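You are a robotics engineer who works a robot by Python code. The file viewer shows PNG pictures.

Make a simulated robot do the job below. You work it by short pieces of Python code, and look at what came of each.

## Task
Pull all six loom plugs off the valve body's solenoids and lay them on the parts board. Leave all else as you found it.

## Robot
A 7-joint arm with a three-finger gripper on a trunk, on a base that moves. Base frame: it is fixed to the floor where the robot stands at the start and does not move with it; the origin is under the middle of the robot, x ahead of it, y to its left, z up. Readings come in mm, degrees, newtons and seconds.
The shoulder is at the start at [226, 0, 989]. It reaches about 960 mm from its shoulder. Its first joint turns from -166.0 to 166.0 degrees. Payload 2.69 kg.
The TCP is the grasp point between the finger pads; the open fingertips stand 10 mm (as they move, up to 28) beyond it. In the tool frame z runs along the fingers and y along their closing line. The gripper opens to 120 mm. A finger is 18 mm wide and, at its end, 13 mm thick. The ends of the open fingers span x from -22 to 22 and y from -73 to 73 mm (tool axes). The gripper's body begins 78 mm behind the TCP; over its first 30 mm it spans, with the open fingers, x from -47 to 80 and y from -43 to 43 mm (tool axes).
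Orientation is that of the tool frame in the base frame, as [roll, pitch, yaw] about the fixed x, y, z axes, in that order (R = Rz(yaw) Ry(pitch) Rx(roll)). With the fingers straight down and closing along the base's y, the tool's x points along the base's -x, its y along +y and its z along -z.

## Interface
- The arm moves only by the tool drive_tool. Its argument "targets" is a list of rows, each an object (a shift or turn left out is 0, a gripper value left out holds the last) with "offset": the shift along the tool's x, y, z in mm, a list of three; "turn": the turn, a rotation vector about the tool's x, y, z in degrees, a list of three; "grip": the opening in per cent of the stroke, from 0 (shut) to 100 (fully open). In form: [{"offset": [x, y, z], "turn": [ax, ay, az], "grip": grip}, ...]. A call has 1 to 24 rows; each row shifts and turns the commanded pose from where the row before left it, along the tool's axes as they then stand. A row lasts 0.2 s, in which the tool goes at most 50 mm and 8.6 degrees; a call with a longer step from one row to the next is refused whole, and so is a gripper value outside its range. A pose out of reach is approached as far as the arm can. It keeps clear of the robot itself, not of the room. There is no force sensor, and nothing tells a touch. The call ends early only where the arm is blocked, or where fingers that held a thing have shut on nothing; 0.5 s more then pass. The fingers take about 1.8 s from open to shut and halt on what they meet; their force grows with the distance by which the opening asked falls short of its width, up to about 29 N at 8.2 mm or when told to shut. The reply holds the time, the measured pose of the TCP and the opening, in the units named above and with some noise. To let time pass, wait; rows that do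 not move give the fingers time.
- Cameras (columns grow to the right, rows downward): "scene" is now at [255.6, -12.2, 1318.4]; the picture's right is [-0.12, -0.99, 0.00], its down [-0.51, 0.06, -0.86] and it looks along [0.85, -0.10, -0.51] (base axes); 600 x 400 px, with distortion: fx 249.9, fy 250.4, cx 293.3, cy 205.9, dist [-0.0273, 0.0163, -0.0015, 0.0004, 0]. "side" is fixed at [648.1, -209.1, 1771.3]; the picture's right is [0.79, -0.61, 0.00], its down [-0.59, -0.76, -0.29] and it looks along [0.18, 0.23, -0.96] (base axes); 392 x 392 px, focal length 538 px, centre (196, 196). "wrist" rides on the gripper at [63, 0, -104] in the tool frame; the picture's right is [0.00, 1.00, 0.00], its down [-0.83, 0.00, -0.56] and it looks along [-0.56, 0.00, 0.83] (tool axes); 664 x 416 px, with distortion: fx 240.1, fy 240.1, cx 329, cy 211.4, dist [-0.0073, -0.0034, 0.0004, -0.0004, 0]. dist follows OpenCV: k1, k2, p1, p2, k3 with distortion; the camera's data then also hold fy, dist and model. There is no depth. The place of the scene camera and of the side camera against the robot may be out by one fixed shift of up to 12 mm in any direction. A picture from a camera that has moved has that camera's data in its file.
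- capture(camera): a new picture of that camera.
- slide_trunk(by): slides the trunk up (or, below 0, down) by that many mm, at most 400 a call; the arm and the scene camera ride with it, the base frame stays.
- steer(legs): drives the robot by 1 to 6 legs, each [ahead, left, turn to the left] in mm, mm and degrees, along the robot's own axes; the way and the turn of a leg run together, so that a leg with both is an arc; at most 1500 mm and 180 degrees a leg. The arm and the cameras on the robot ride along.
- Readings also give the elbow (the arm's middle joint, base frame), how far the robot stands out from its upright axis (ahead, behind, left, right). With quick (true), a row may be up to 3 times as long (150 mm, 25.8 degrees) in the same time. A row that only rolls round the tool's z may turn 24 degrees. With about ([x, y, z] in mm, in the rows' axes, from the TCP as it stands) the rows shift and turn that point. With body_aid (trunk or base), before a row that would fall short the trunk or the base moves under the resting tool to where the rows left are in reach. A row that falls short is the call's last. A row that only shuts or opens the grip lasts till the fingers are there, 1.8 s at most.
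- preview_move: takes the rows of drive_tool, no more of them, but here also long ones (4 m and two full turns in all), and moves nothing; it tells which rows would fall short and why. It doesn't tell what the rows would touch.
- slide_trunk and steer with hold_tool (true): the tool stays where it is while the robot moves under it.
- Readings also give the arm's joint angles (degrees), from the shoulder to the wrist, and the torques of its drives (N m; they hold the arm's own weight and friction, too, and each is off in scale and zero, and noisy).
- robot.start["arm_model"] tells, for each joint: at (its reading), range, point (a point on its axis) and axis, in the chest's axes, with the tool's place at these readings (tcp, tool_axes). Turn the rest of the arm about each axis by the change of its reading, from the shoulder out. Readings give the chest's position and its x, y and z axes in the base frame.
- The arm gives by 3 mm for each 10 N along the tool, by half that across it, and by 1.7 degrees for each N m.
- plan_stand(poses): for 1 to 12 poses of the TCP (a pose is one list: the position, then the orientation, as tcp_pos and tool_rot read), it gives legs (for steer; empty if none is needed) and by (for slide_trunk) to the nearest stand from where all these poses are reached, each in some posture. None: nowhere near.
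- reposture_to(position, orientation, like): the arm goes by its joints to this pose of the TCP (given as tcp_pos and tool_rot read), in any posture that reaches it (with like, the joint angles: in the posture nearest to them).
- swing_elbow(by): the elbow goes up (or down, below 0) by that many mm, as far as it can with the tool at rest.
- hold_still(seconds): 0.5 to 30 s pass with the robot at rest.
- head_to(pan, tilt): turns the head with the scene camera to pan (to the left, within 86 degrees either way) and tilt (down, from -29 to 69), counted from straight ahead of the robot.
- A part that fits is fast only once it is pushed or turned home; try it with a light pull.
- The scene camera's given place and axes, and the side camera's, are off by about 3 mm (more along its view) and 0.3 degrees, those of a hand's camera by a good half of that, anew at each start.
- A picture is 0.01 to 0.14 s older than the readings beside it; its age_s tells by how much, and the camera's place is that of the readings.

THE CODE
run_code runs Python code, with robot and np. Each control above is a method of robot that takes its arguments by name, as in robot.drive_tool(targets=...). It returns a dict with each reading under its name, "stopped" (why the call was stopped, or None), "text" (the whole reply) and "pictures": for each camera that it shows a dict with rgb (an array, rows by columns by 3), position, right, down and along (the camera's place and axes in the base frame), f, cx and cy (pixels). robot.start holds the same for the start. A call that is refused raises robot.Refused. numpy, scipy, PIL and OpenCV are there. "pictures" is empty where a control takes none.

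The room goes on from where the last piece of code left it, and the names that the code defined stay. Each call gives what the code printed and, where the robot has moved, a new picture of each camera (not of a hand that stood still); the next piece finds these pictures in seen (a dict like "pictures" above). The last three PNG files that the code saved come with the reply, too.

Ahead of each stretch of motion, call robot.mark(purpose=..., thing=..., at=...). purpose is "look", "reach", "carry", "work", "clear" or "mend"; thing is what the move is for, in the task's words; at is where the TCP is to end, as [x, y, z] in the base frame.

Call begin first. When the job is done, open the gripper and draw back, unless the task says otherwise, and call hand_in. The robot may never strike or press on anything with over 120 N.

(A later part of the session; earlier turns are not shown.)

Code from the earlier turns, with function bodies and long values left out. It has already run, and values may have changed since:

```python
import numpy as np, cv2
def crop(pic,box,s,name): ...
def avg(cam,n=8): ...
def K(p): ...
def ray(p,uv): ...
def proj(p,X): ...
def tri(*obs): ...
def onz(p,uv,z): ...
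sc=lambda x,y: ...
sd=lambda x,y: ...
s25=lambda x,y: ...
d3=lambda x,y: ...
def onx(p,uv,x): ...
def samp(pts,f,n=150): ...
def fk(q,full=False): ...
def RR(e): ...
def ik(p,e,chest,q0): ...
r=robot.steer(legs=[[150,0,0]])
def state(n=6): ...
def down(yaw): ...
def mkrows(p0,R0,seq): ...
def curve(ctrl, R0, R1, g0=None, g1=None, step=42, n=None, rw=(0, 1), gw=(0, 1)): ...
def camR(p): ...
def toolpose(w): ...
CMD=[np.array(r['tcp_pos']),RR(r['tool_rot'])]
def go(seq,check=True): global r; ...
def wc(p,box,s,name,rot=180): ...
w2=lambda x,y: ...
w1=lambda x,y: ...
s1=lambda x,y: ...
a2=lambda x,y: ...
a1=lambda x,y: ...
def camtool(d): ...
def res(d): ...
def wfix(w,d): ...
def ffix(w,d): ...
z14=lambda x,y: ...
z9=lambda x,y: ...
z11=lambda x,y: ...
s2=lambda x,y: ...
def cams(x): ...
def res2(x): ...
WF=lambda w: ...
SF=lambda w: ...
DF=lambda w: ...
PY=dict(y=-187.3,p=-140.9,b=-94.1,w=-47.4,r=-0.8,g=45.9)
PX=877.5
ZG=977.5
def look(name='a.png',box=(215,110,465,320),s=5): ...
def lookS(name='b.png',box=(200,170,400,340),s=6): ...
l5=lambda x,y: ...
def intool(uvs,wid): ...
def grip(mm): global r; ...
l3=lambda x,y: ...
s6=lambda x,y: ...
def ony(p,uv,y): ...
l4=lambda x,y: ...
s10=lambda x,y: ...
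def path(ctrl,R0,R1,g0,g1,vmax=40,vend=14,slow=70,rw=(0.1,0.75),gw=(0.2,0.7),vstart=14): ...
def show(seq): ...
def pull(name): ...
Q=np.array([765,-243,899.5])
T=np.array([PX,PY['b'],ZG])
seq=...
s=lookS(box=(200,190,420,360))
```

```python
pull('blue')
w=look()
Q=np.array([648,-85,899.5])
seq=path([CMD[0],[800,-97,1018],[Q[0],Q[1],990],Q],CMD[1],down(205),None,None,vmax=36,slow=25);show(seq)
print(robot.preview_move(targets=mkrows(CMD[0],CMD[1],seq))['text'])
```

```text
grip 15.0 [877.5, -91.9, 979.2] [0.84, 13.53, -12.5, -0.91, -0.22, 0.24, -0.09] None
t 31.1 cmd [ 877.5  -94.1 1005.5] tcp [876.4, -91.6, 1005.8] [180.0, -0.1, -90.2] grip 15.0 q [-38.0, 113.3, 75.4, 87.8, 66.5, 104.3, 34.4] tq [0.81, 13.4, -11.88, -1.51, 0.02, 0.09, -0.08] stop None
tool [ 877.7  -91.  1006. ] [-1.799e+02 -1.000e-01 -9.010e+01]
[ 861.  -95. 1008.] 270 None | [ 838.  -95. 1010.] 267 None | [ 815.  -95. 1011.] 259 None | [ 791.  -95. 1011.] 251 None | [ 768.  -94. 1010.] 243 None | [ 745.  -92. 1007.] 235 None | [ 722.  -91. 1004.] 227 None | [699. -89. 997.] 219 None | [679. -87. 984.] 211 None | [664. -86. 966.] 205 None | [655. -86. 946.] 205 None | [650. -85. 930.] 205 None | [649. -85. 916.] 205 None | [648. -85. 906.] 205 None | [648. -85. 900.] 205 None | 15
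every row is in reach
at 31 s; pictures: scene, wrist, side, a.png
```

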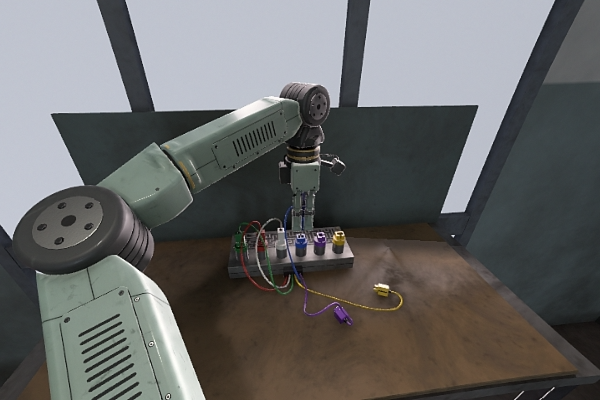

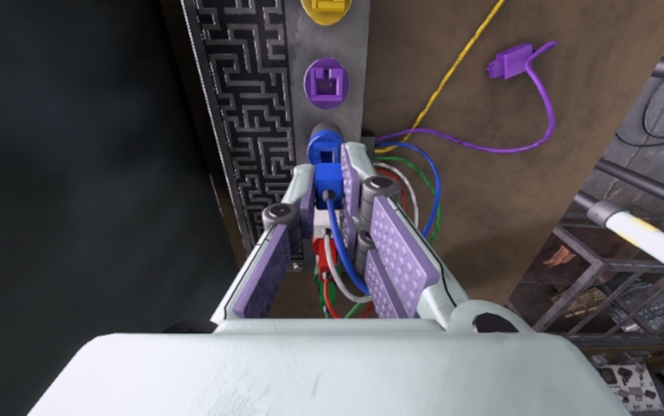

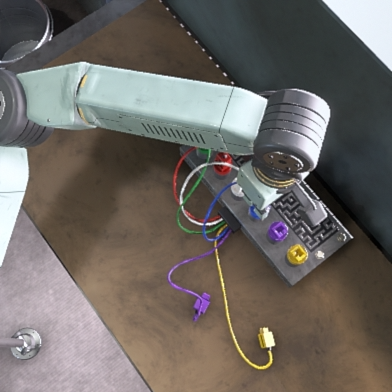

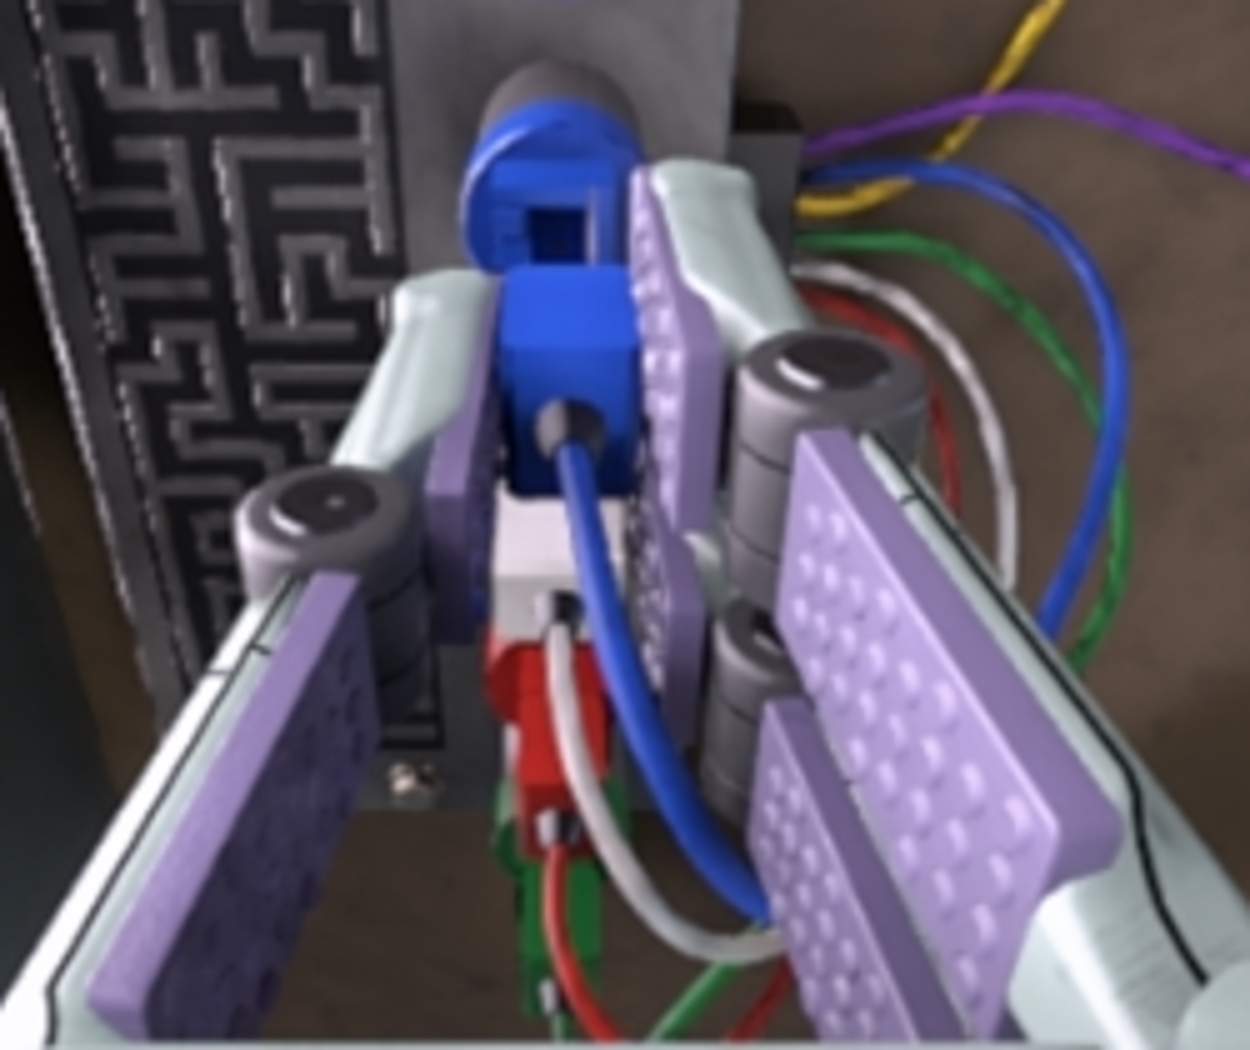

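```python
def place(name,seq):
    global w,s
    Q=seq[-1][0]
    robot.mark(purpose='carry',thing=name+' loom plug',at=Q.tolist())
    go(seq)
    w=look('c.png',box=(132,60,532,330),s=3)
    robot.mark(purpose='clear',thing=name+' loom plug',at=Q.tolist())
    grip(55)
    w=look(box=(132,60,532,330),s=3);s=lookS(box=(180,240,420,380),s=5.5)
place('blue',seq)
```

```text
t 34.5 cmd [648.  -85.  899.5] tcp [649.4, -84.0, 901.3] [179.9, 0.2, -155.2] grip 15.0 q [-55.7, 102.5, 65.3, 138.7, 63.3, 96.3, 68.0] tq [0.6, 8.45, -9.49, -1.61, 0.04, -0.03, -0.08] stop None
tool [650.5 -84.2 899.6] [-179.9    0.2 -155.1]
grip 54.8 [649.4, -84.0, 901.2] [0.81, 9.14, -9.72, -1.82, 0.02, 0.07, -0.09] None
tool [650.5 -84.2 899.5] [-179.9    0.2 -155.1]
at 36 s; pictures: scene, wrist, side, c.png, a.png, b.png
```

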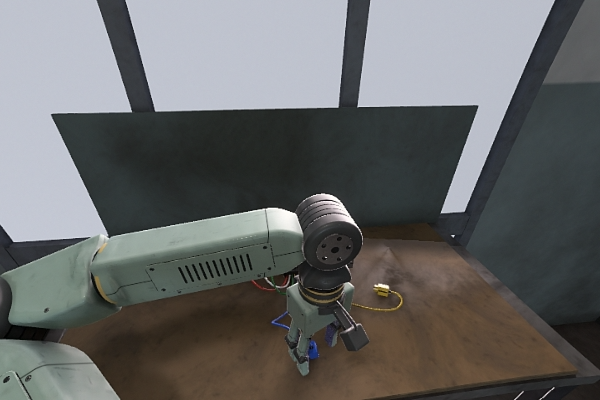

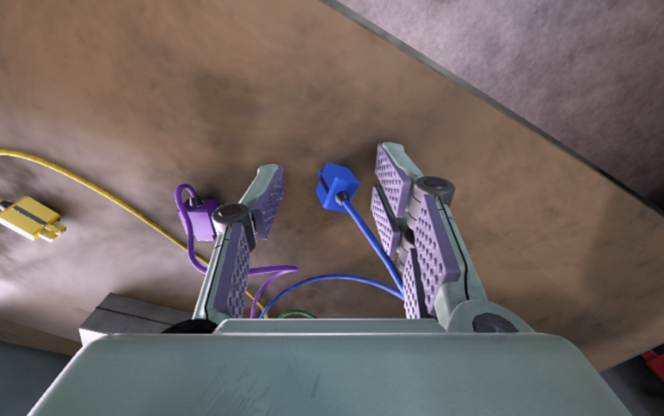

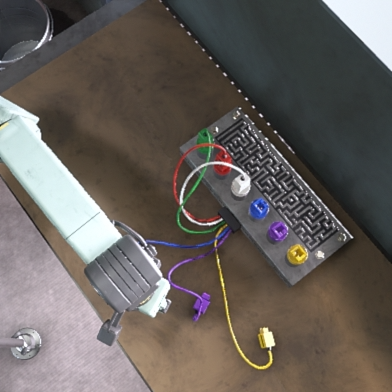

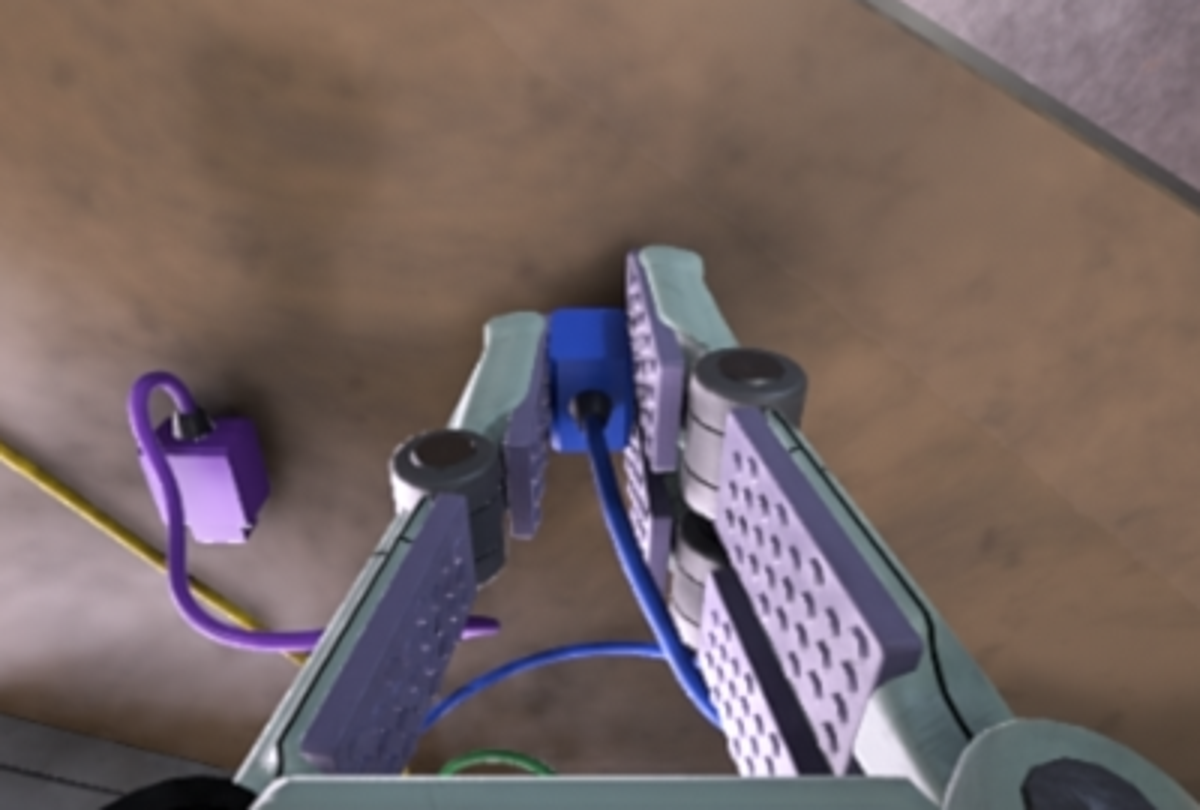

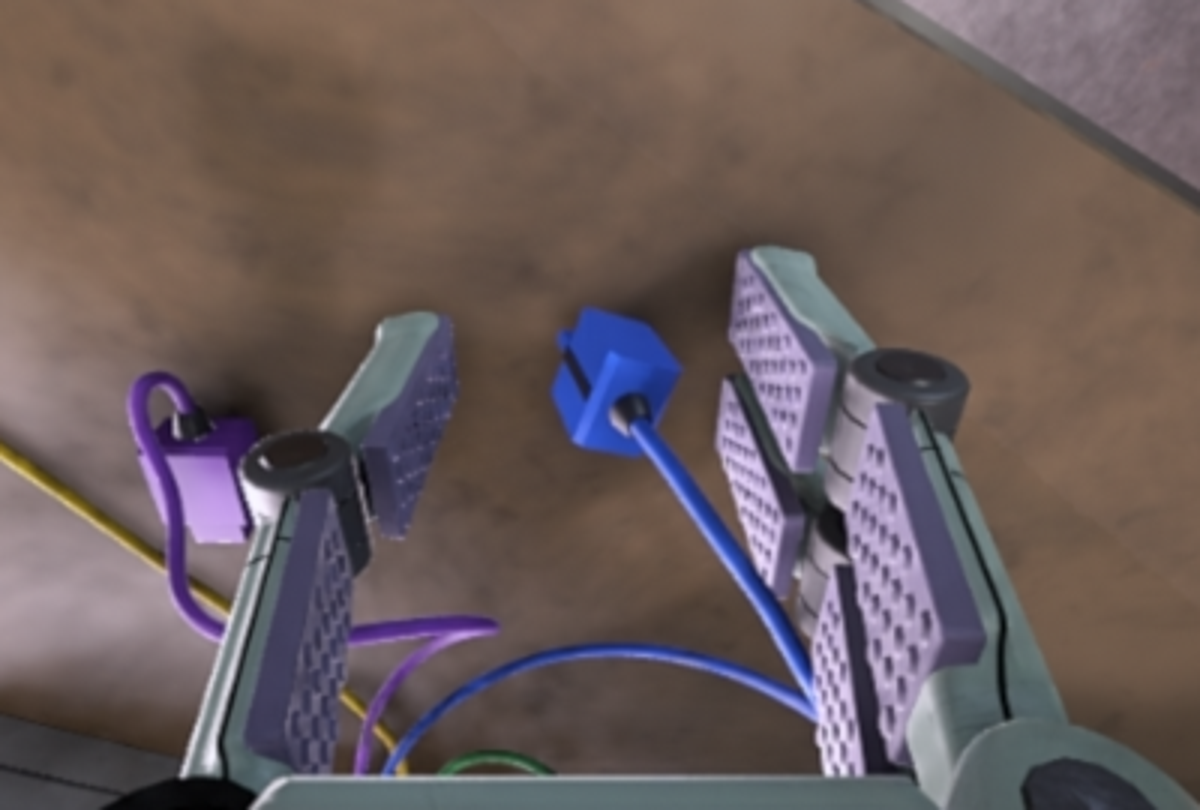

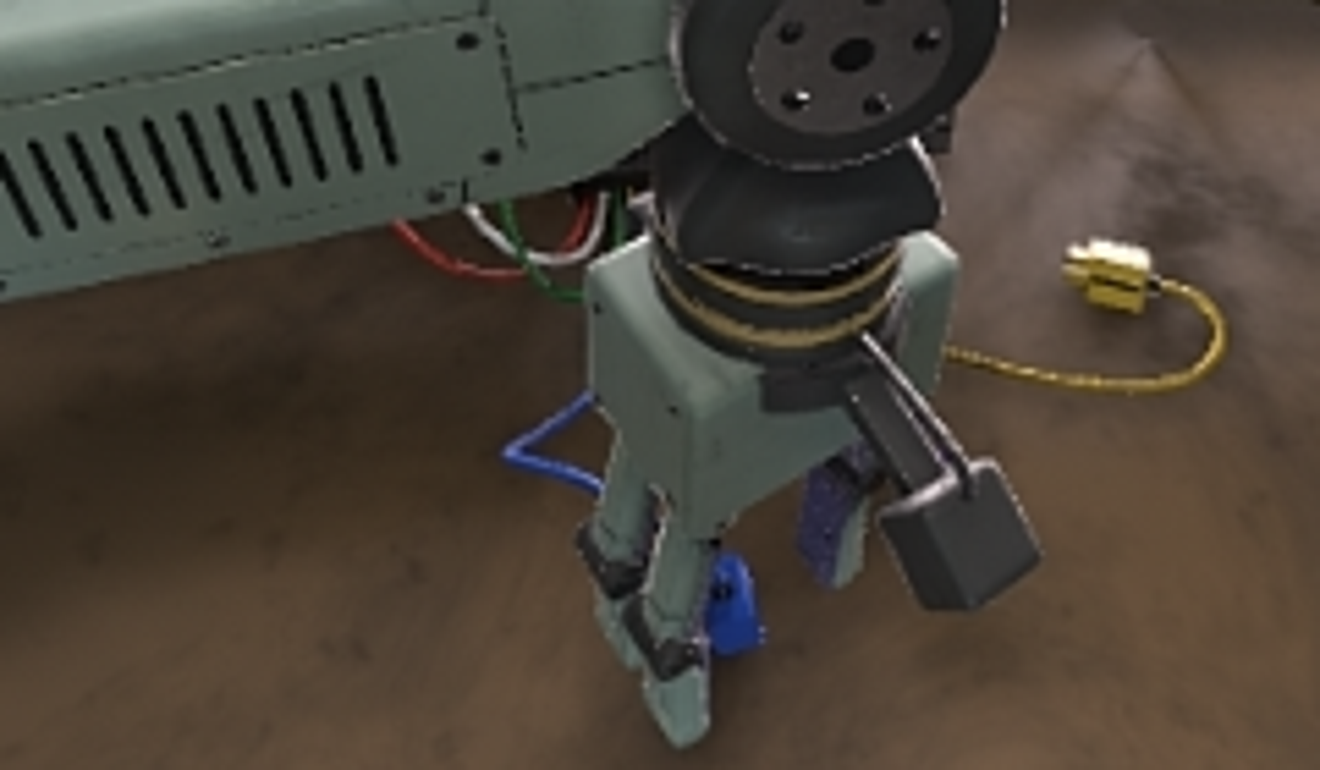

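```python
E=CMD[0]+CMD[1].apply([0,48,-13])
robot.mark(purpose='work',thing='blue loom plug',at=E.tolist())
go(path([CMD[0],CMD[0]+CMD[1].apply([0,12,-11]),E],CMD[1],CMD[1],None,None,vmax=16))
w=look(box=(132,60,532,330),s=3);s=lookS(box=(180,260,420,400),s=5.5)
```

```text
t 36.9 cmd [627.7 -41.5 912.5] tcp [628.0, -41.6, 914.0] [-180.0, 0.2, -155.2] grip 54.8 q [-66.5, 103.5, 60.2, 142.1, 58.3, 96.6, 74.2] tq [0.96, 8.26, -8.35, -2.14, 0.04, 0.01, -0.09] stop None
tool [629.4 -41.1 912.6] [ 180.     0.2 -155.1]
at 37 s; pictures: scene, wrist, side, a.png, b.png
```

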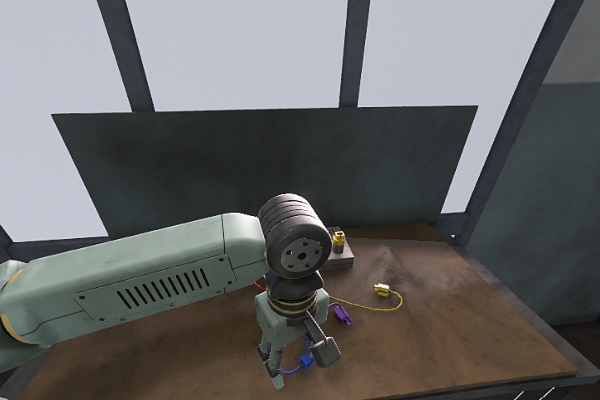

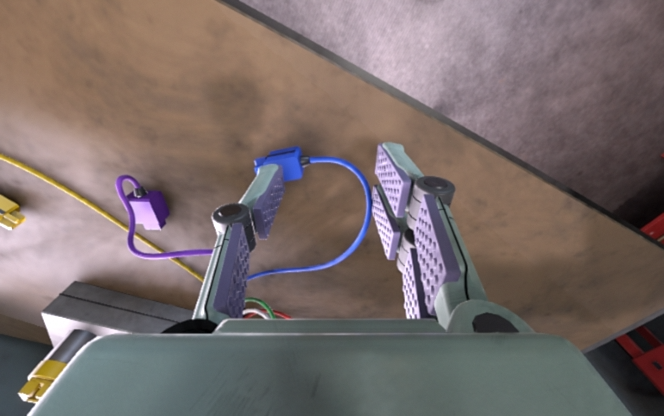

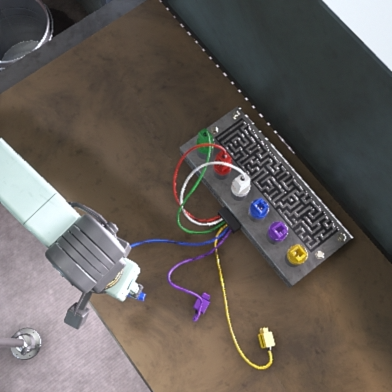

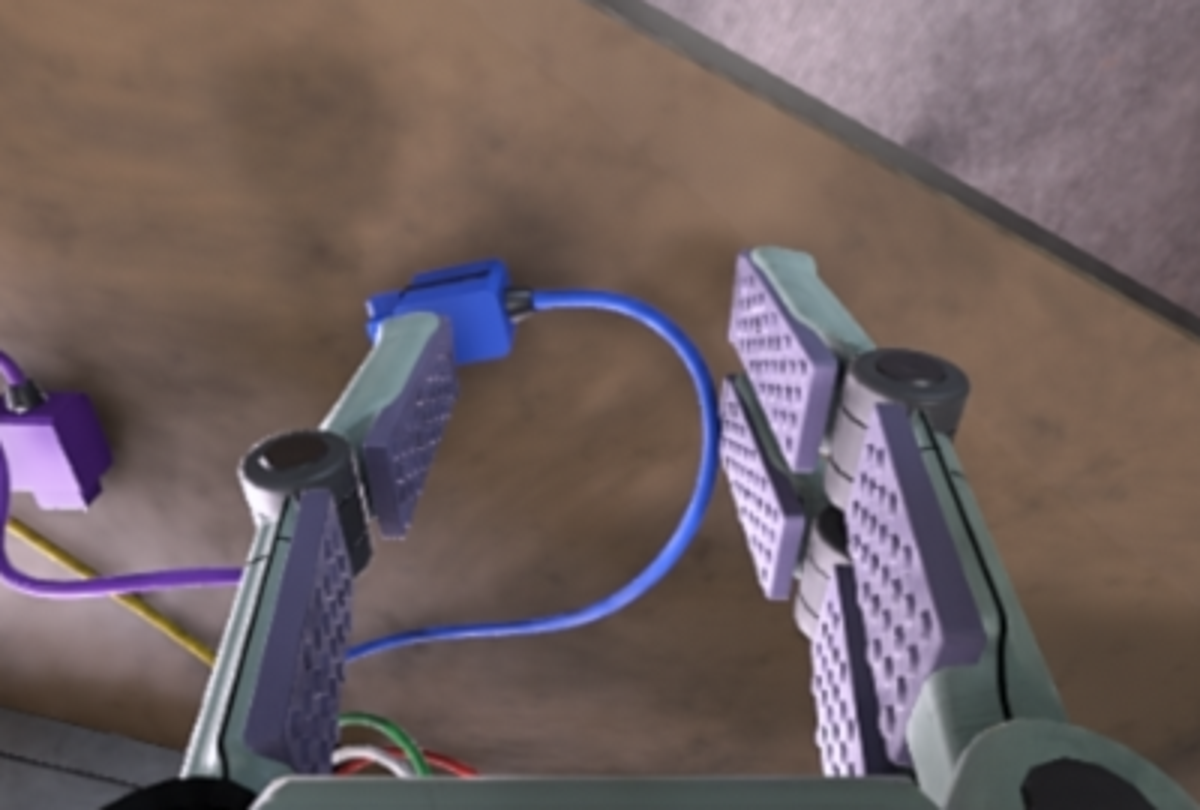

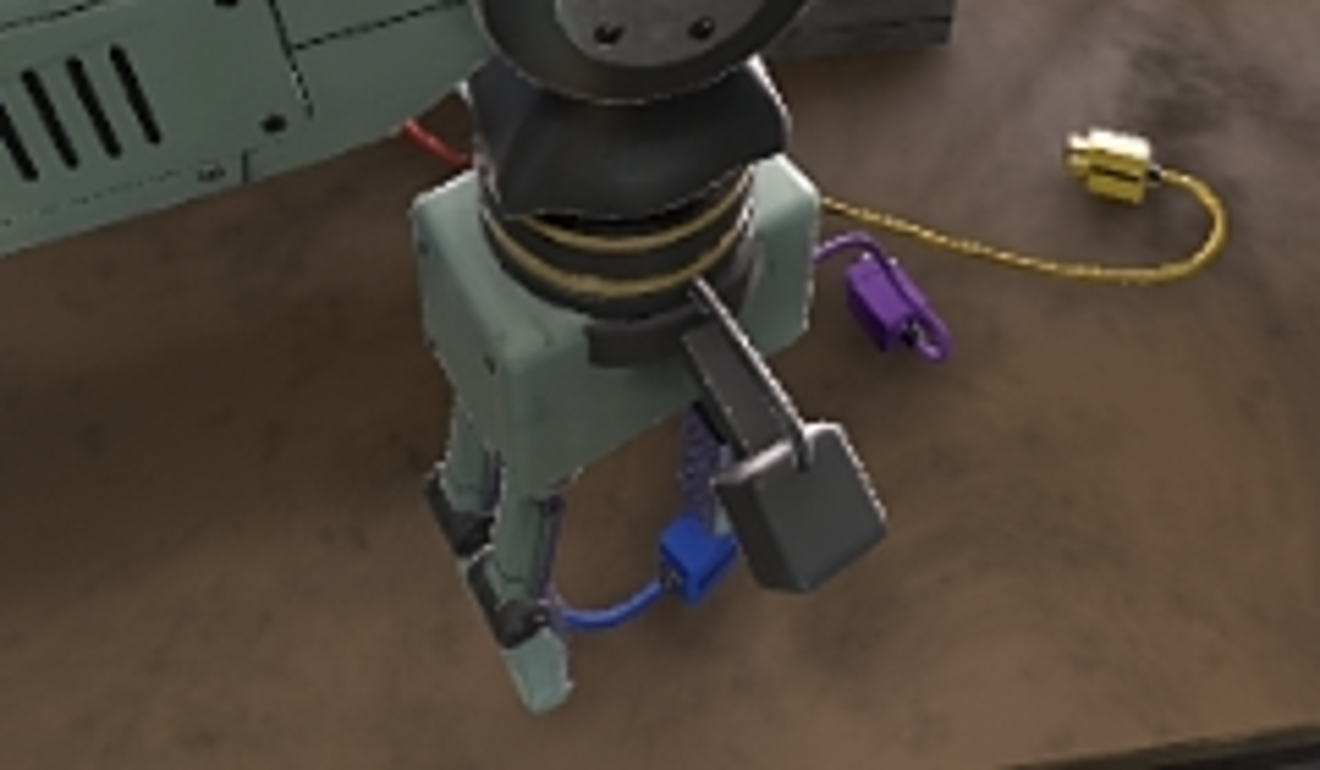

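```python
l3b=lambda x,y:(132+x/3-.5,60+y/3-.5)
print(tri((WF(w),l3b(520,303)),(SF(s),(180+672/5.5-.5,260+578/5.5-.5))))
T=np.array([PX,PY['w']-1.2,ZG])
seq=path([CMD[0],CMD[0]+[0,2,95],[760,-48,1058],T+[24,0,80],T+[26,0,15],T],CMD[1],down(180),55,32,rw=(0.15,0.6),vend=17,slow=60)
show(seq)
robot.mark(purpose='reach',thing='white loom plug',at=T.tolist())
go(seq)
w=look();s=lookS(box=(190,190,420,390),s=5.5)
```

```text
(array([621.6, -59.3, 892.1]), [0.6, 0.6])
[628. -41. 930.] 205 55 | [632. -41. 956.] 205 55 | [645. -41. 991.] 203 55 | [ 670.  -42. 1020.] 198 51 | [ 705.  -44. 1037.] 193 47 | [ 742.  -46. 1048.] 188 43 | [ 780.  -48. 1055.] 183 39 | [ 819.  -48. 1058.] 180 35 | [ 856.  -48. 1056.] 180 32 | [ 884.  -49. 1050.] 180 32 | [ 900.  -49. 1036.] 180 32 | [ 902.  -49. 1019.] 180 32 | [ 899.  -49. 1003.] 180 32 | [891. -49. 989.] 180 32 | [883. -49. 981.] 180 32 | [878. -49. 978.] 180 32 | 16
t 40.5 cmd [877.5 -48.6 977.5] tcp [877.1, -48.5, 977.8] [179.9, 0.3, -179.8] grip 31.5 q [-43.4, 106.7, 72.4, 92.2, 72.1, 106.0, 125.9] tq [0.93, 13.72, -12.57, -1.18, -0.07, 0.19, -0.12] stop None
tool [878.5 -49.3 978. ] [-179.9    0.3 -179.8]
at 40 s; pictures: scene, wrist, side, a.png, b.png
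```

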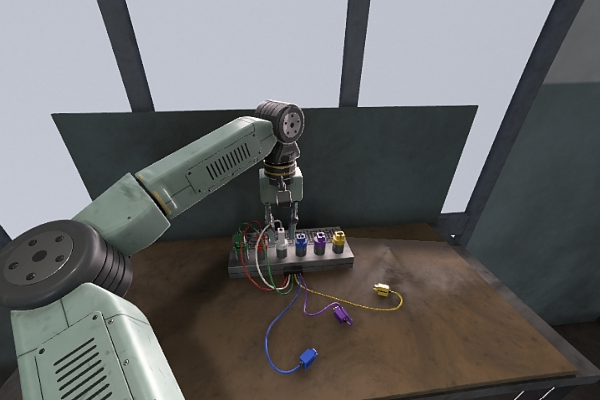

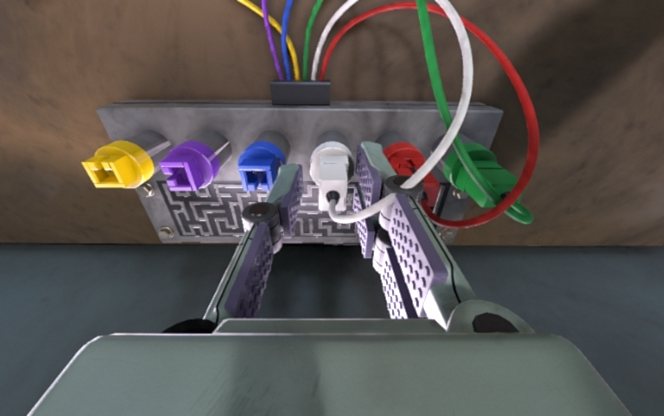

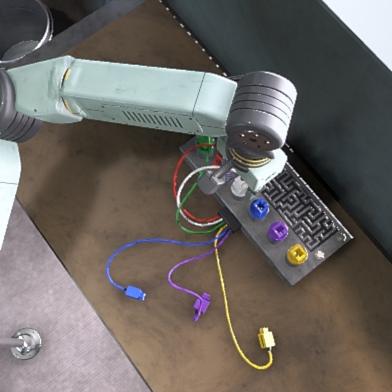

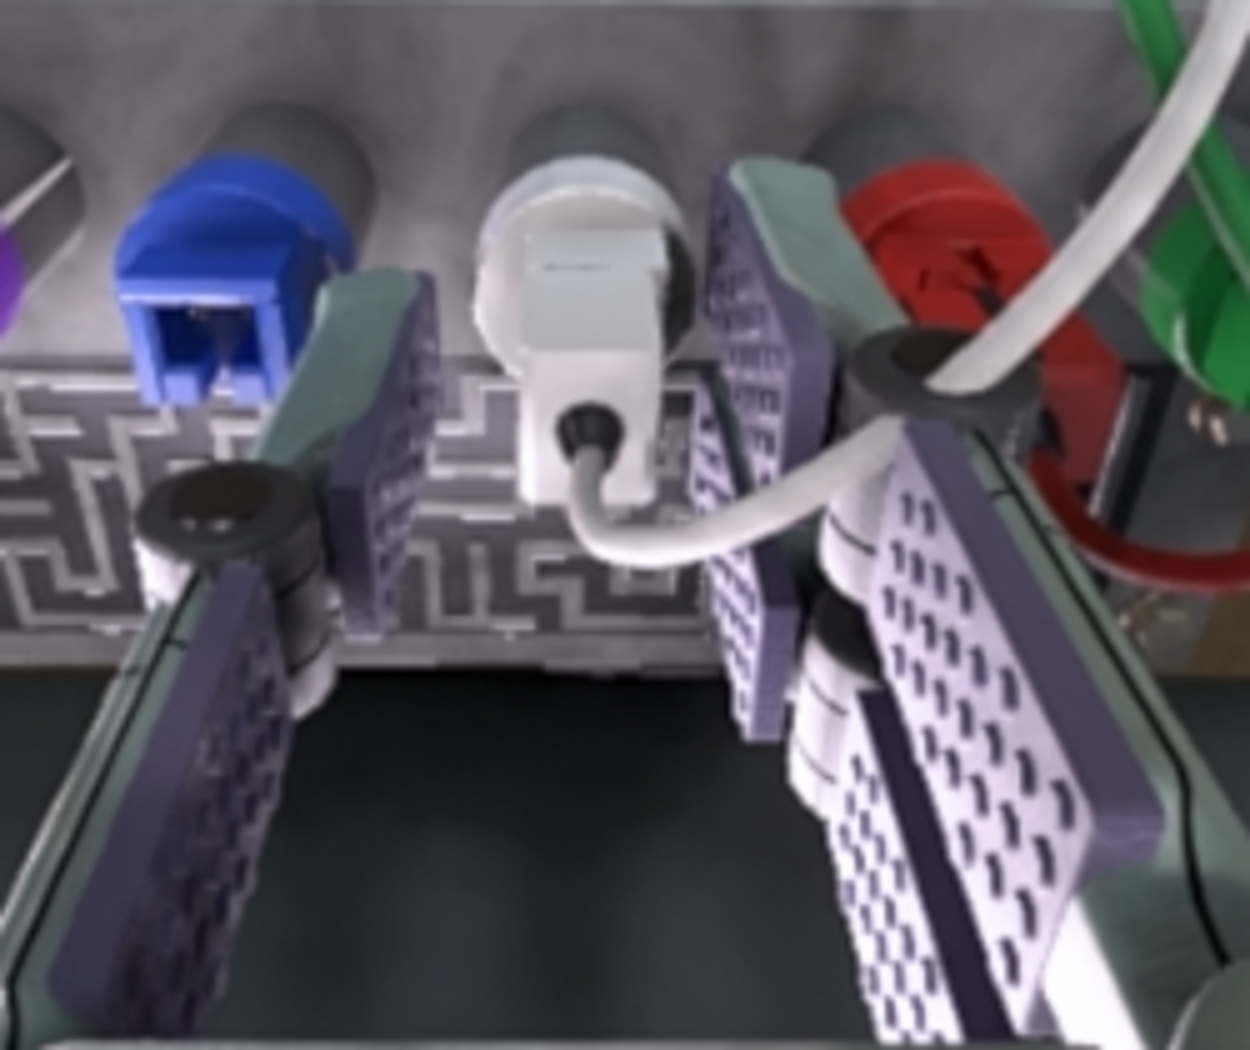

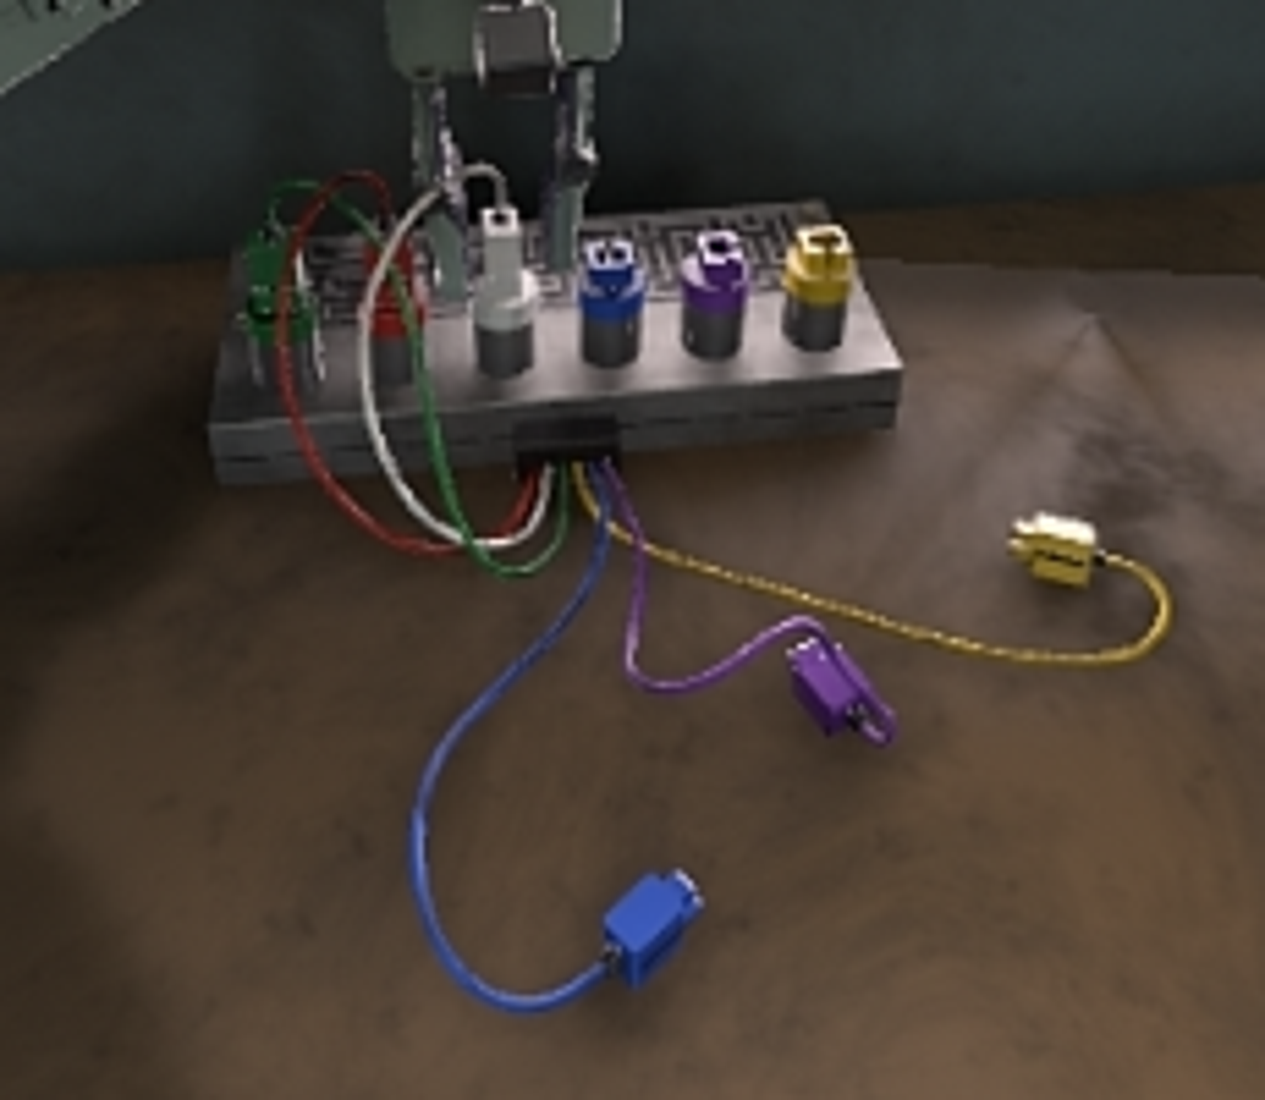

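```python
D=DF(seen['side'])
for n,uv in [('blue',(135,293)),('loop',(107,270)),('loop',(118,250)),('loop',(150,240)),('purple',(202,303)),('yellow',(265,338))]: print(n,onz(D,uv,870))
def pull(name,adj=(0,0,0)):
    global r
    T=CMD[0]+np.array(adj)
    robot.mark(purpose='work',thing=name+' loom plug',at=(T+[0,0,28]).tolist())
    if np.any(adj):
        r=robot.drive_tool(targets=mkrows(CMD[0],CMD[1],[(T,CMD[1],24)])+[{'grip':0}]);CMD[0]=T;print(r['grip_width'],r['stopped'])
    else: grip(0)
    assert 12<r['grip_width']<17
    go([(T+[0,0,h],CMD[1],None) for h in (3,7,13,20,28)])
pull('white',(0,1.8,0))
w=look();s=lookS(box=(200,170,380,310),s=7)
```

```text
blue [641.8 -72.3 870. ]
loop [627.2 -13.3 870. ]
loop [661.   3. 870.]
loop [713.5 -16.  870. ]
purple [ 718.7 -152.   870. ]
yellow [ 764.6 -257.   870. ]
15.1 None
t 42.8 cmd [ 877.5  -46.8 1005.5] tcp [876.6, -44.9, 1005.6] [-180.0, 0.2, -179.8] grip 15.1 q [-42.8, 108.8, 70.7, 89.3, 70.5, 108.3, 127.0] tq [1.46, 14.43, -12.15, -1.05, 0.07, 0.15, -0.06] stop None
tool [ 877.9  -47.  1005.6] [-179.8    0.2 -179.8]
at 43 s; pictures: scene, wrist, side, a.png, b.png
```

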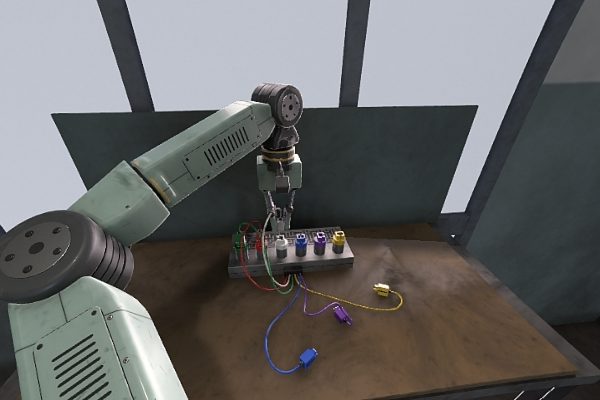

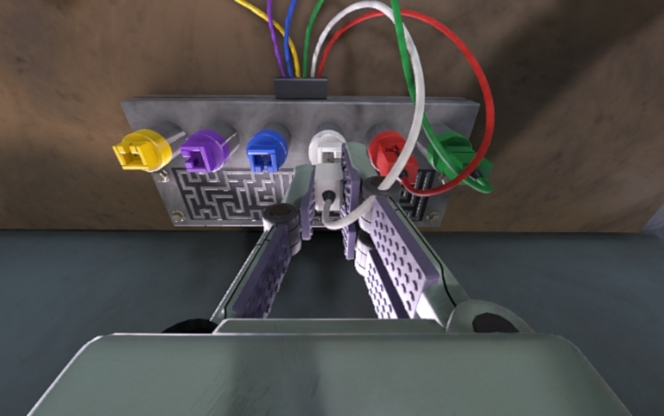

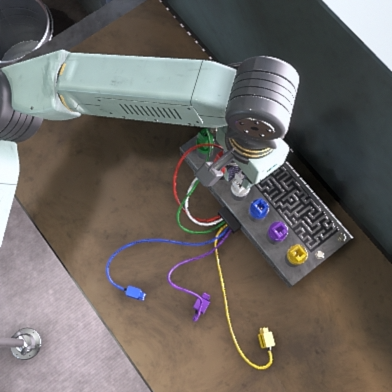

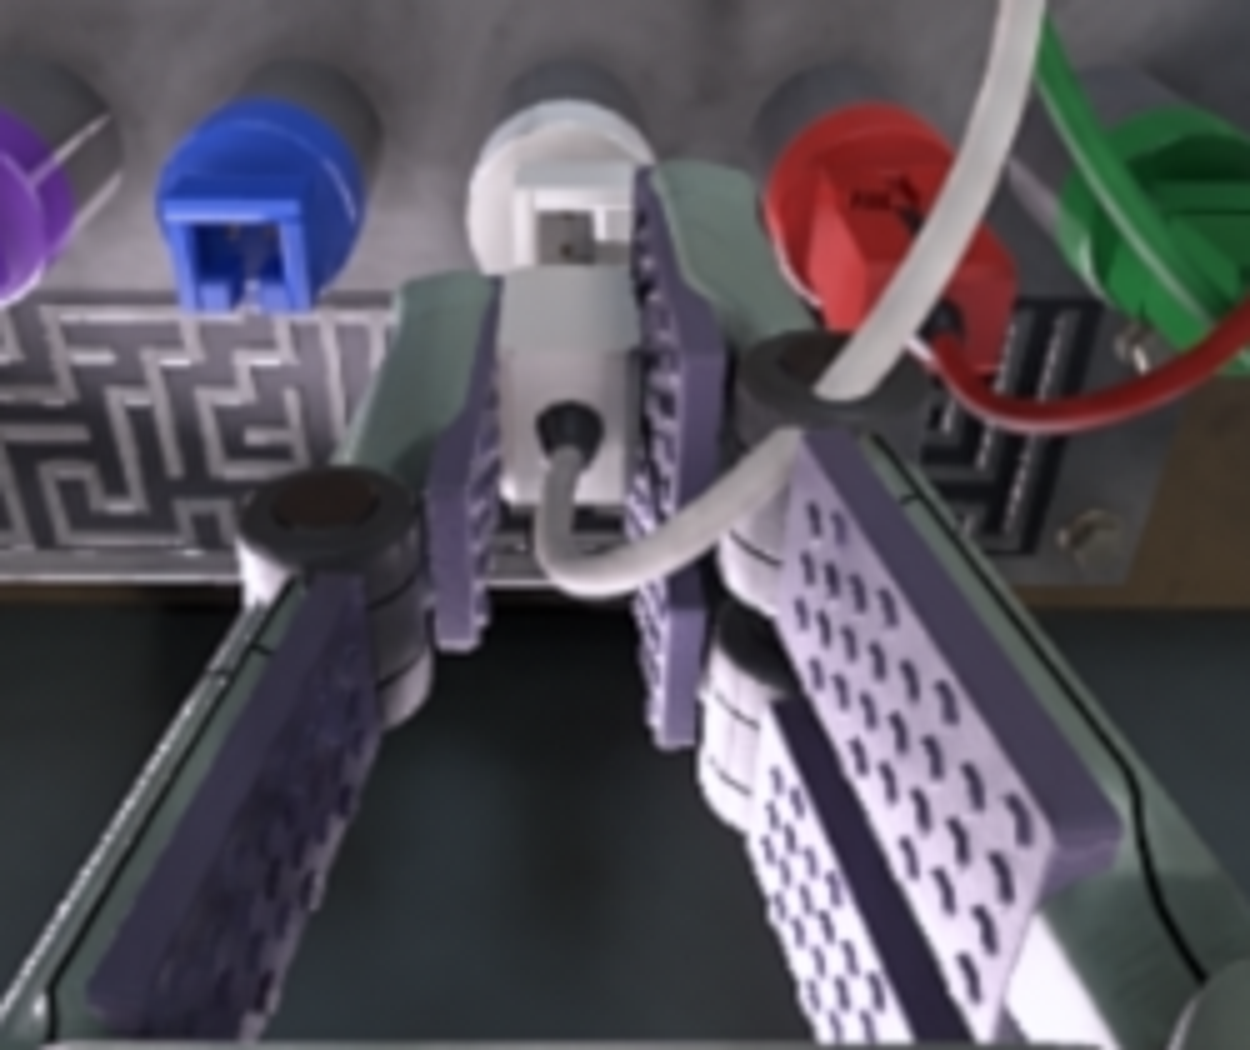

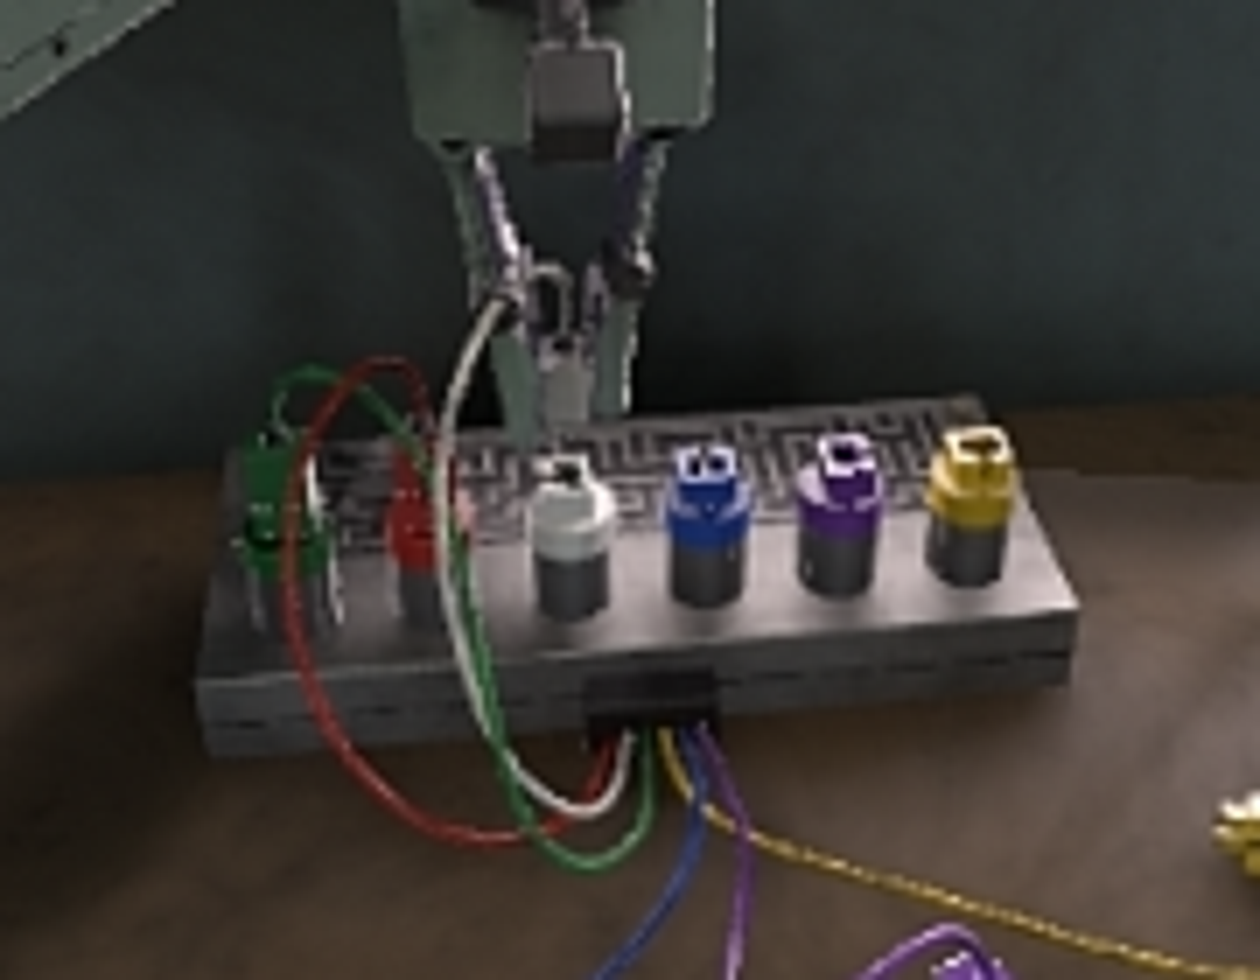

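```python
Q=np.array([685,52,899.])
seq=path([CMD[0],[810,-25,1035],[Q[0]+5,Q[1],1000],Q],CMD[1],down(255),None,None,vmax=36,slow=25,rw=(0.3,0.92));show(seq)
robot.mark(purpose='carry',thing='white loom plug',at=Q.tolist())
go(seq)
w=look(box=(132,0,532,330),s=3);s=lookS(box=(150,240,390,380),s=5.5)
```

```text
[ 862.  -42. 1012.] 180 None | [ 838.  -32. 1019.] 180 None | [ 806.  -18. 1024.] 180 None | [ 784.   -7. 1024.] 186 None | [ 767.    3. 1021.] 194 None | [ 750.   14. 1017.] 203 None | [ 734.   24. 1011.] 211 None | [ 719.   33. 1000.] 219 None | [707.  40. 985.] 227 None | [698.  45. 968.] 236 None | [692.  49. 949.] 244 None | [688.  51. 931.] 251 None | [686.  52. 917.] 255 None | [685.  52. 905.] 255 None | [685.  52. 899.] 255 None | 15
t 46.2 cmd [685.  52. 899.] tcp [684.7, 52.7, 899.7] [179.8, 0.1, -105.3] grip 15.1 q [-82.0, 107.7, 69.7, 134.0, 63.2, 91.7, 49.7] tq [0.18, 8.51, -10.56, -1.74, 0.11, -0.03, -0.11] stop None
tool [686.3  55.2 898.8] [ 179.8    0.  -105.2]
at 46 s; pictures: scene, wrist, side, a.png, b.png
```

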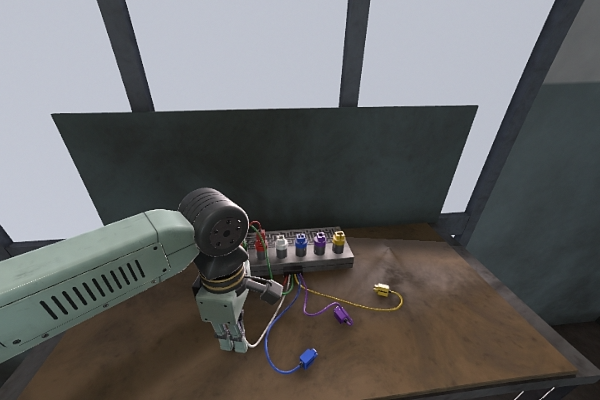

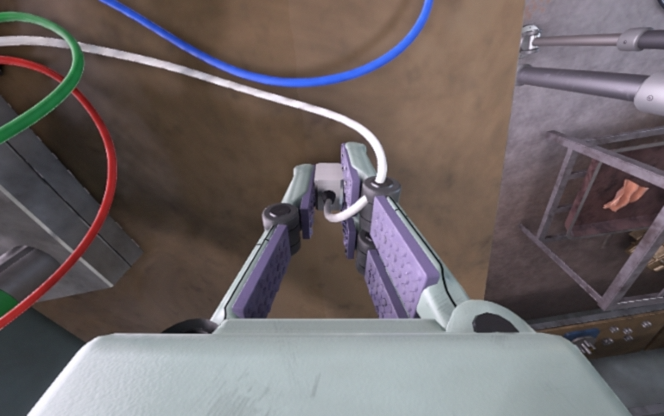

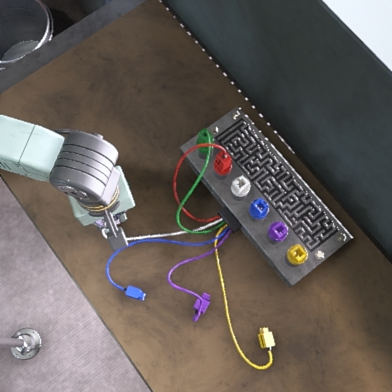

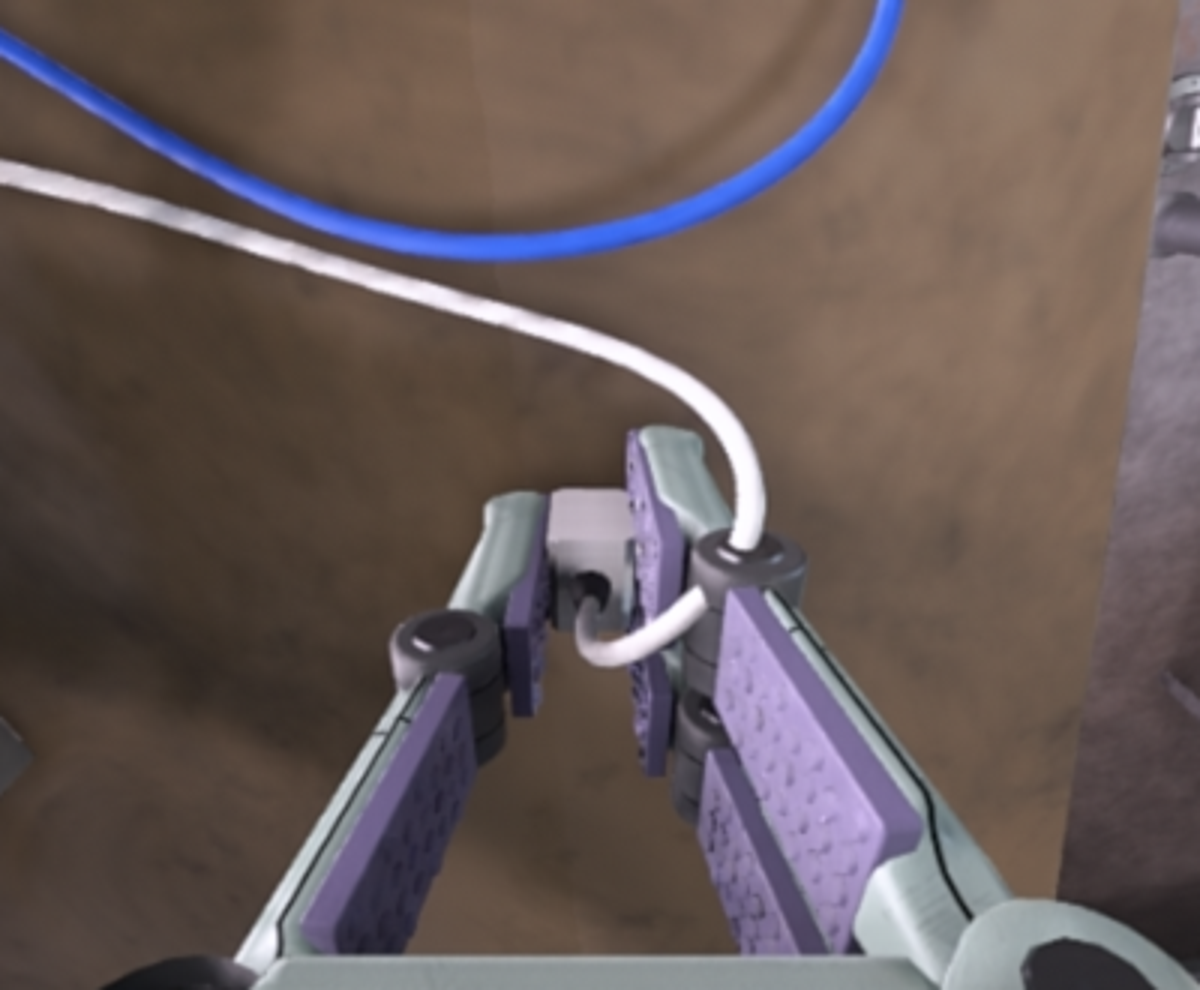

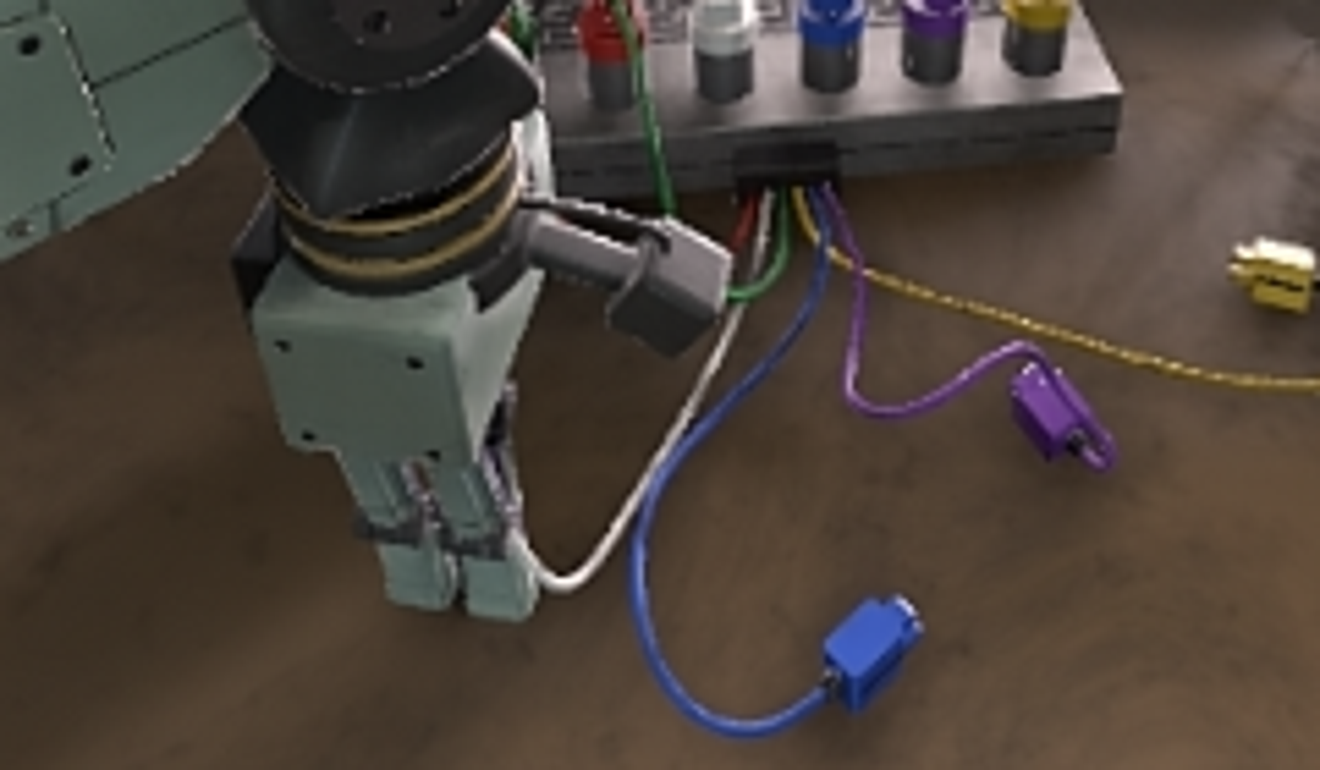

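```python
robot.mark(purpose='clear',thing='white loom plug',at=Q.tolist())
grip(70)
w=look(box=(132,0,532,330),s=3);s=lookS(box=(150,240,390,380),s=5.5)
```

```text
grip 70.0 [684.6, 52.6, 899.7] [0.69, 9.03, -10.31, -2.15, -0.04, 0.08, -0.08] None
tool [686.2  55.2 898.8] [ 179.9    0.  -105.1]
at 47 s; pictures: scene, wrist, side, a.png, b.png
```

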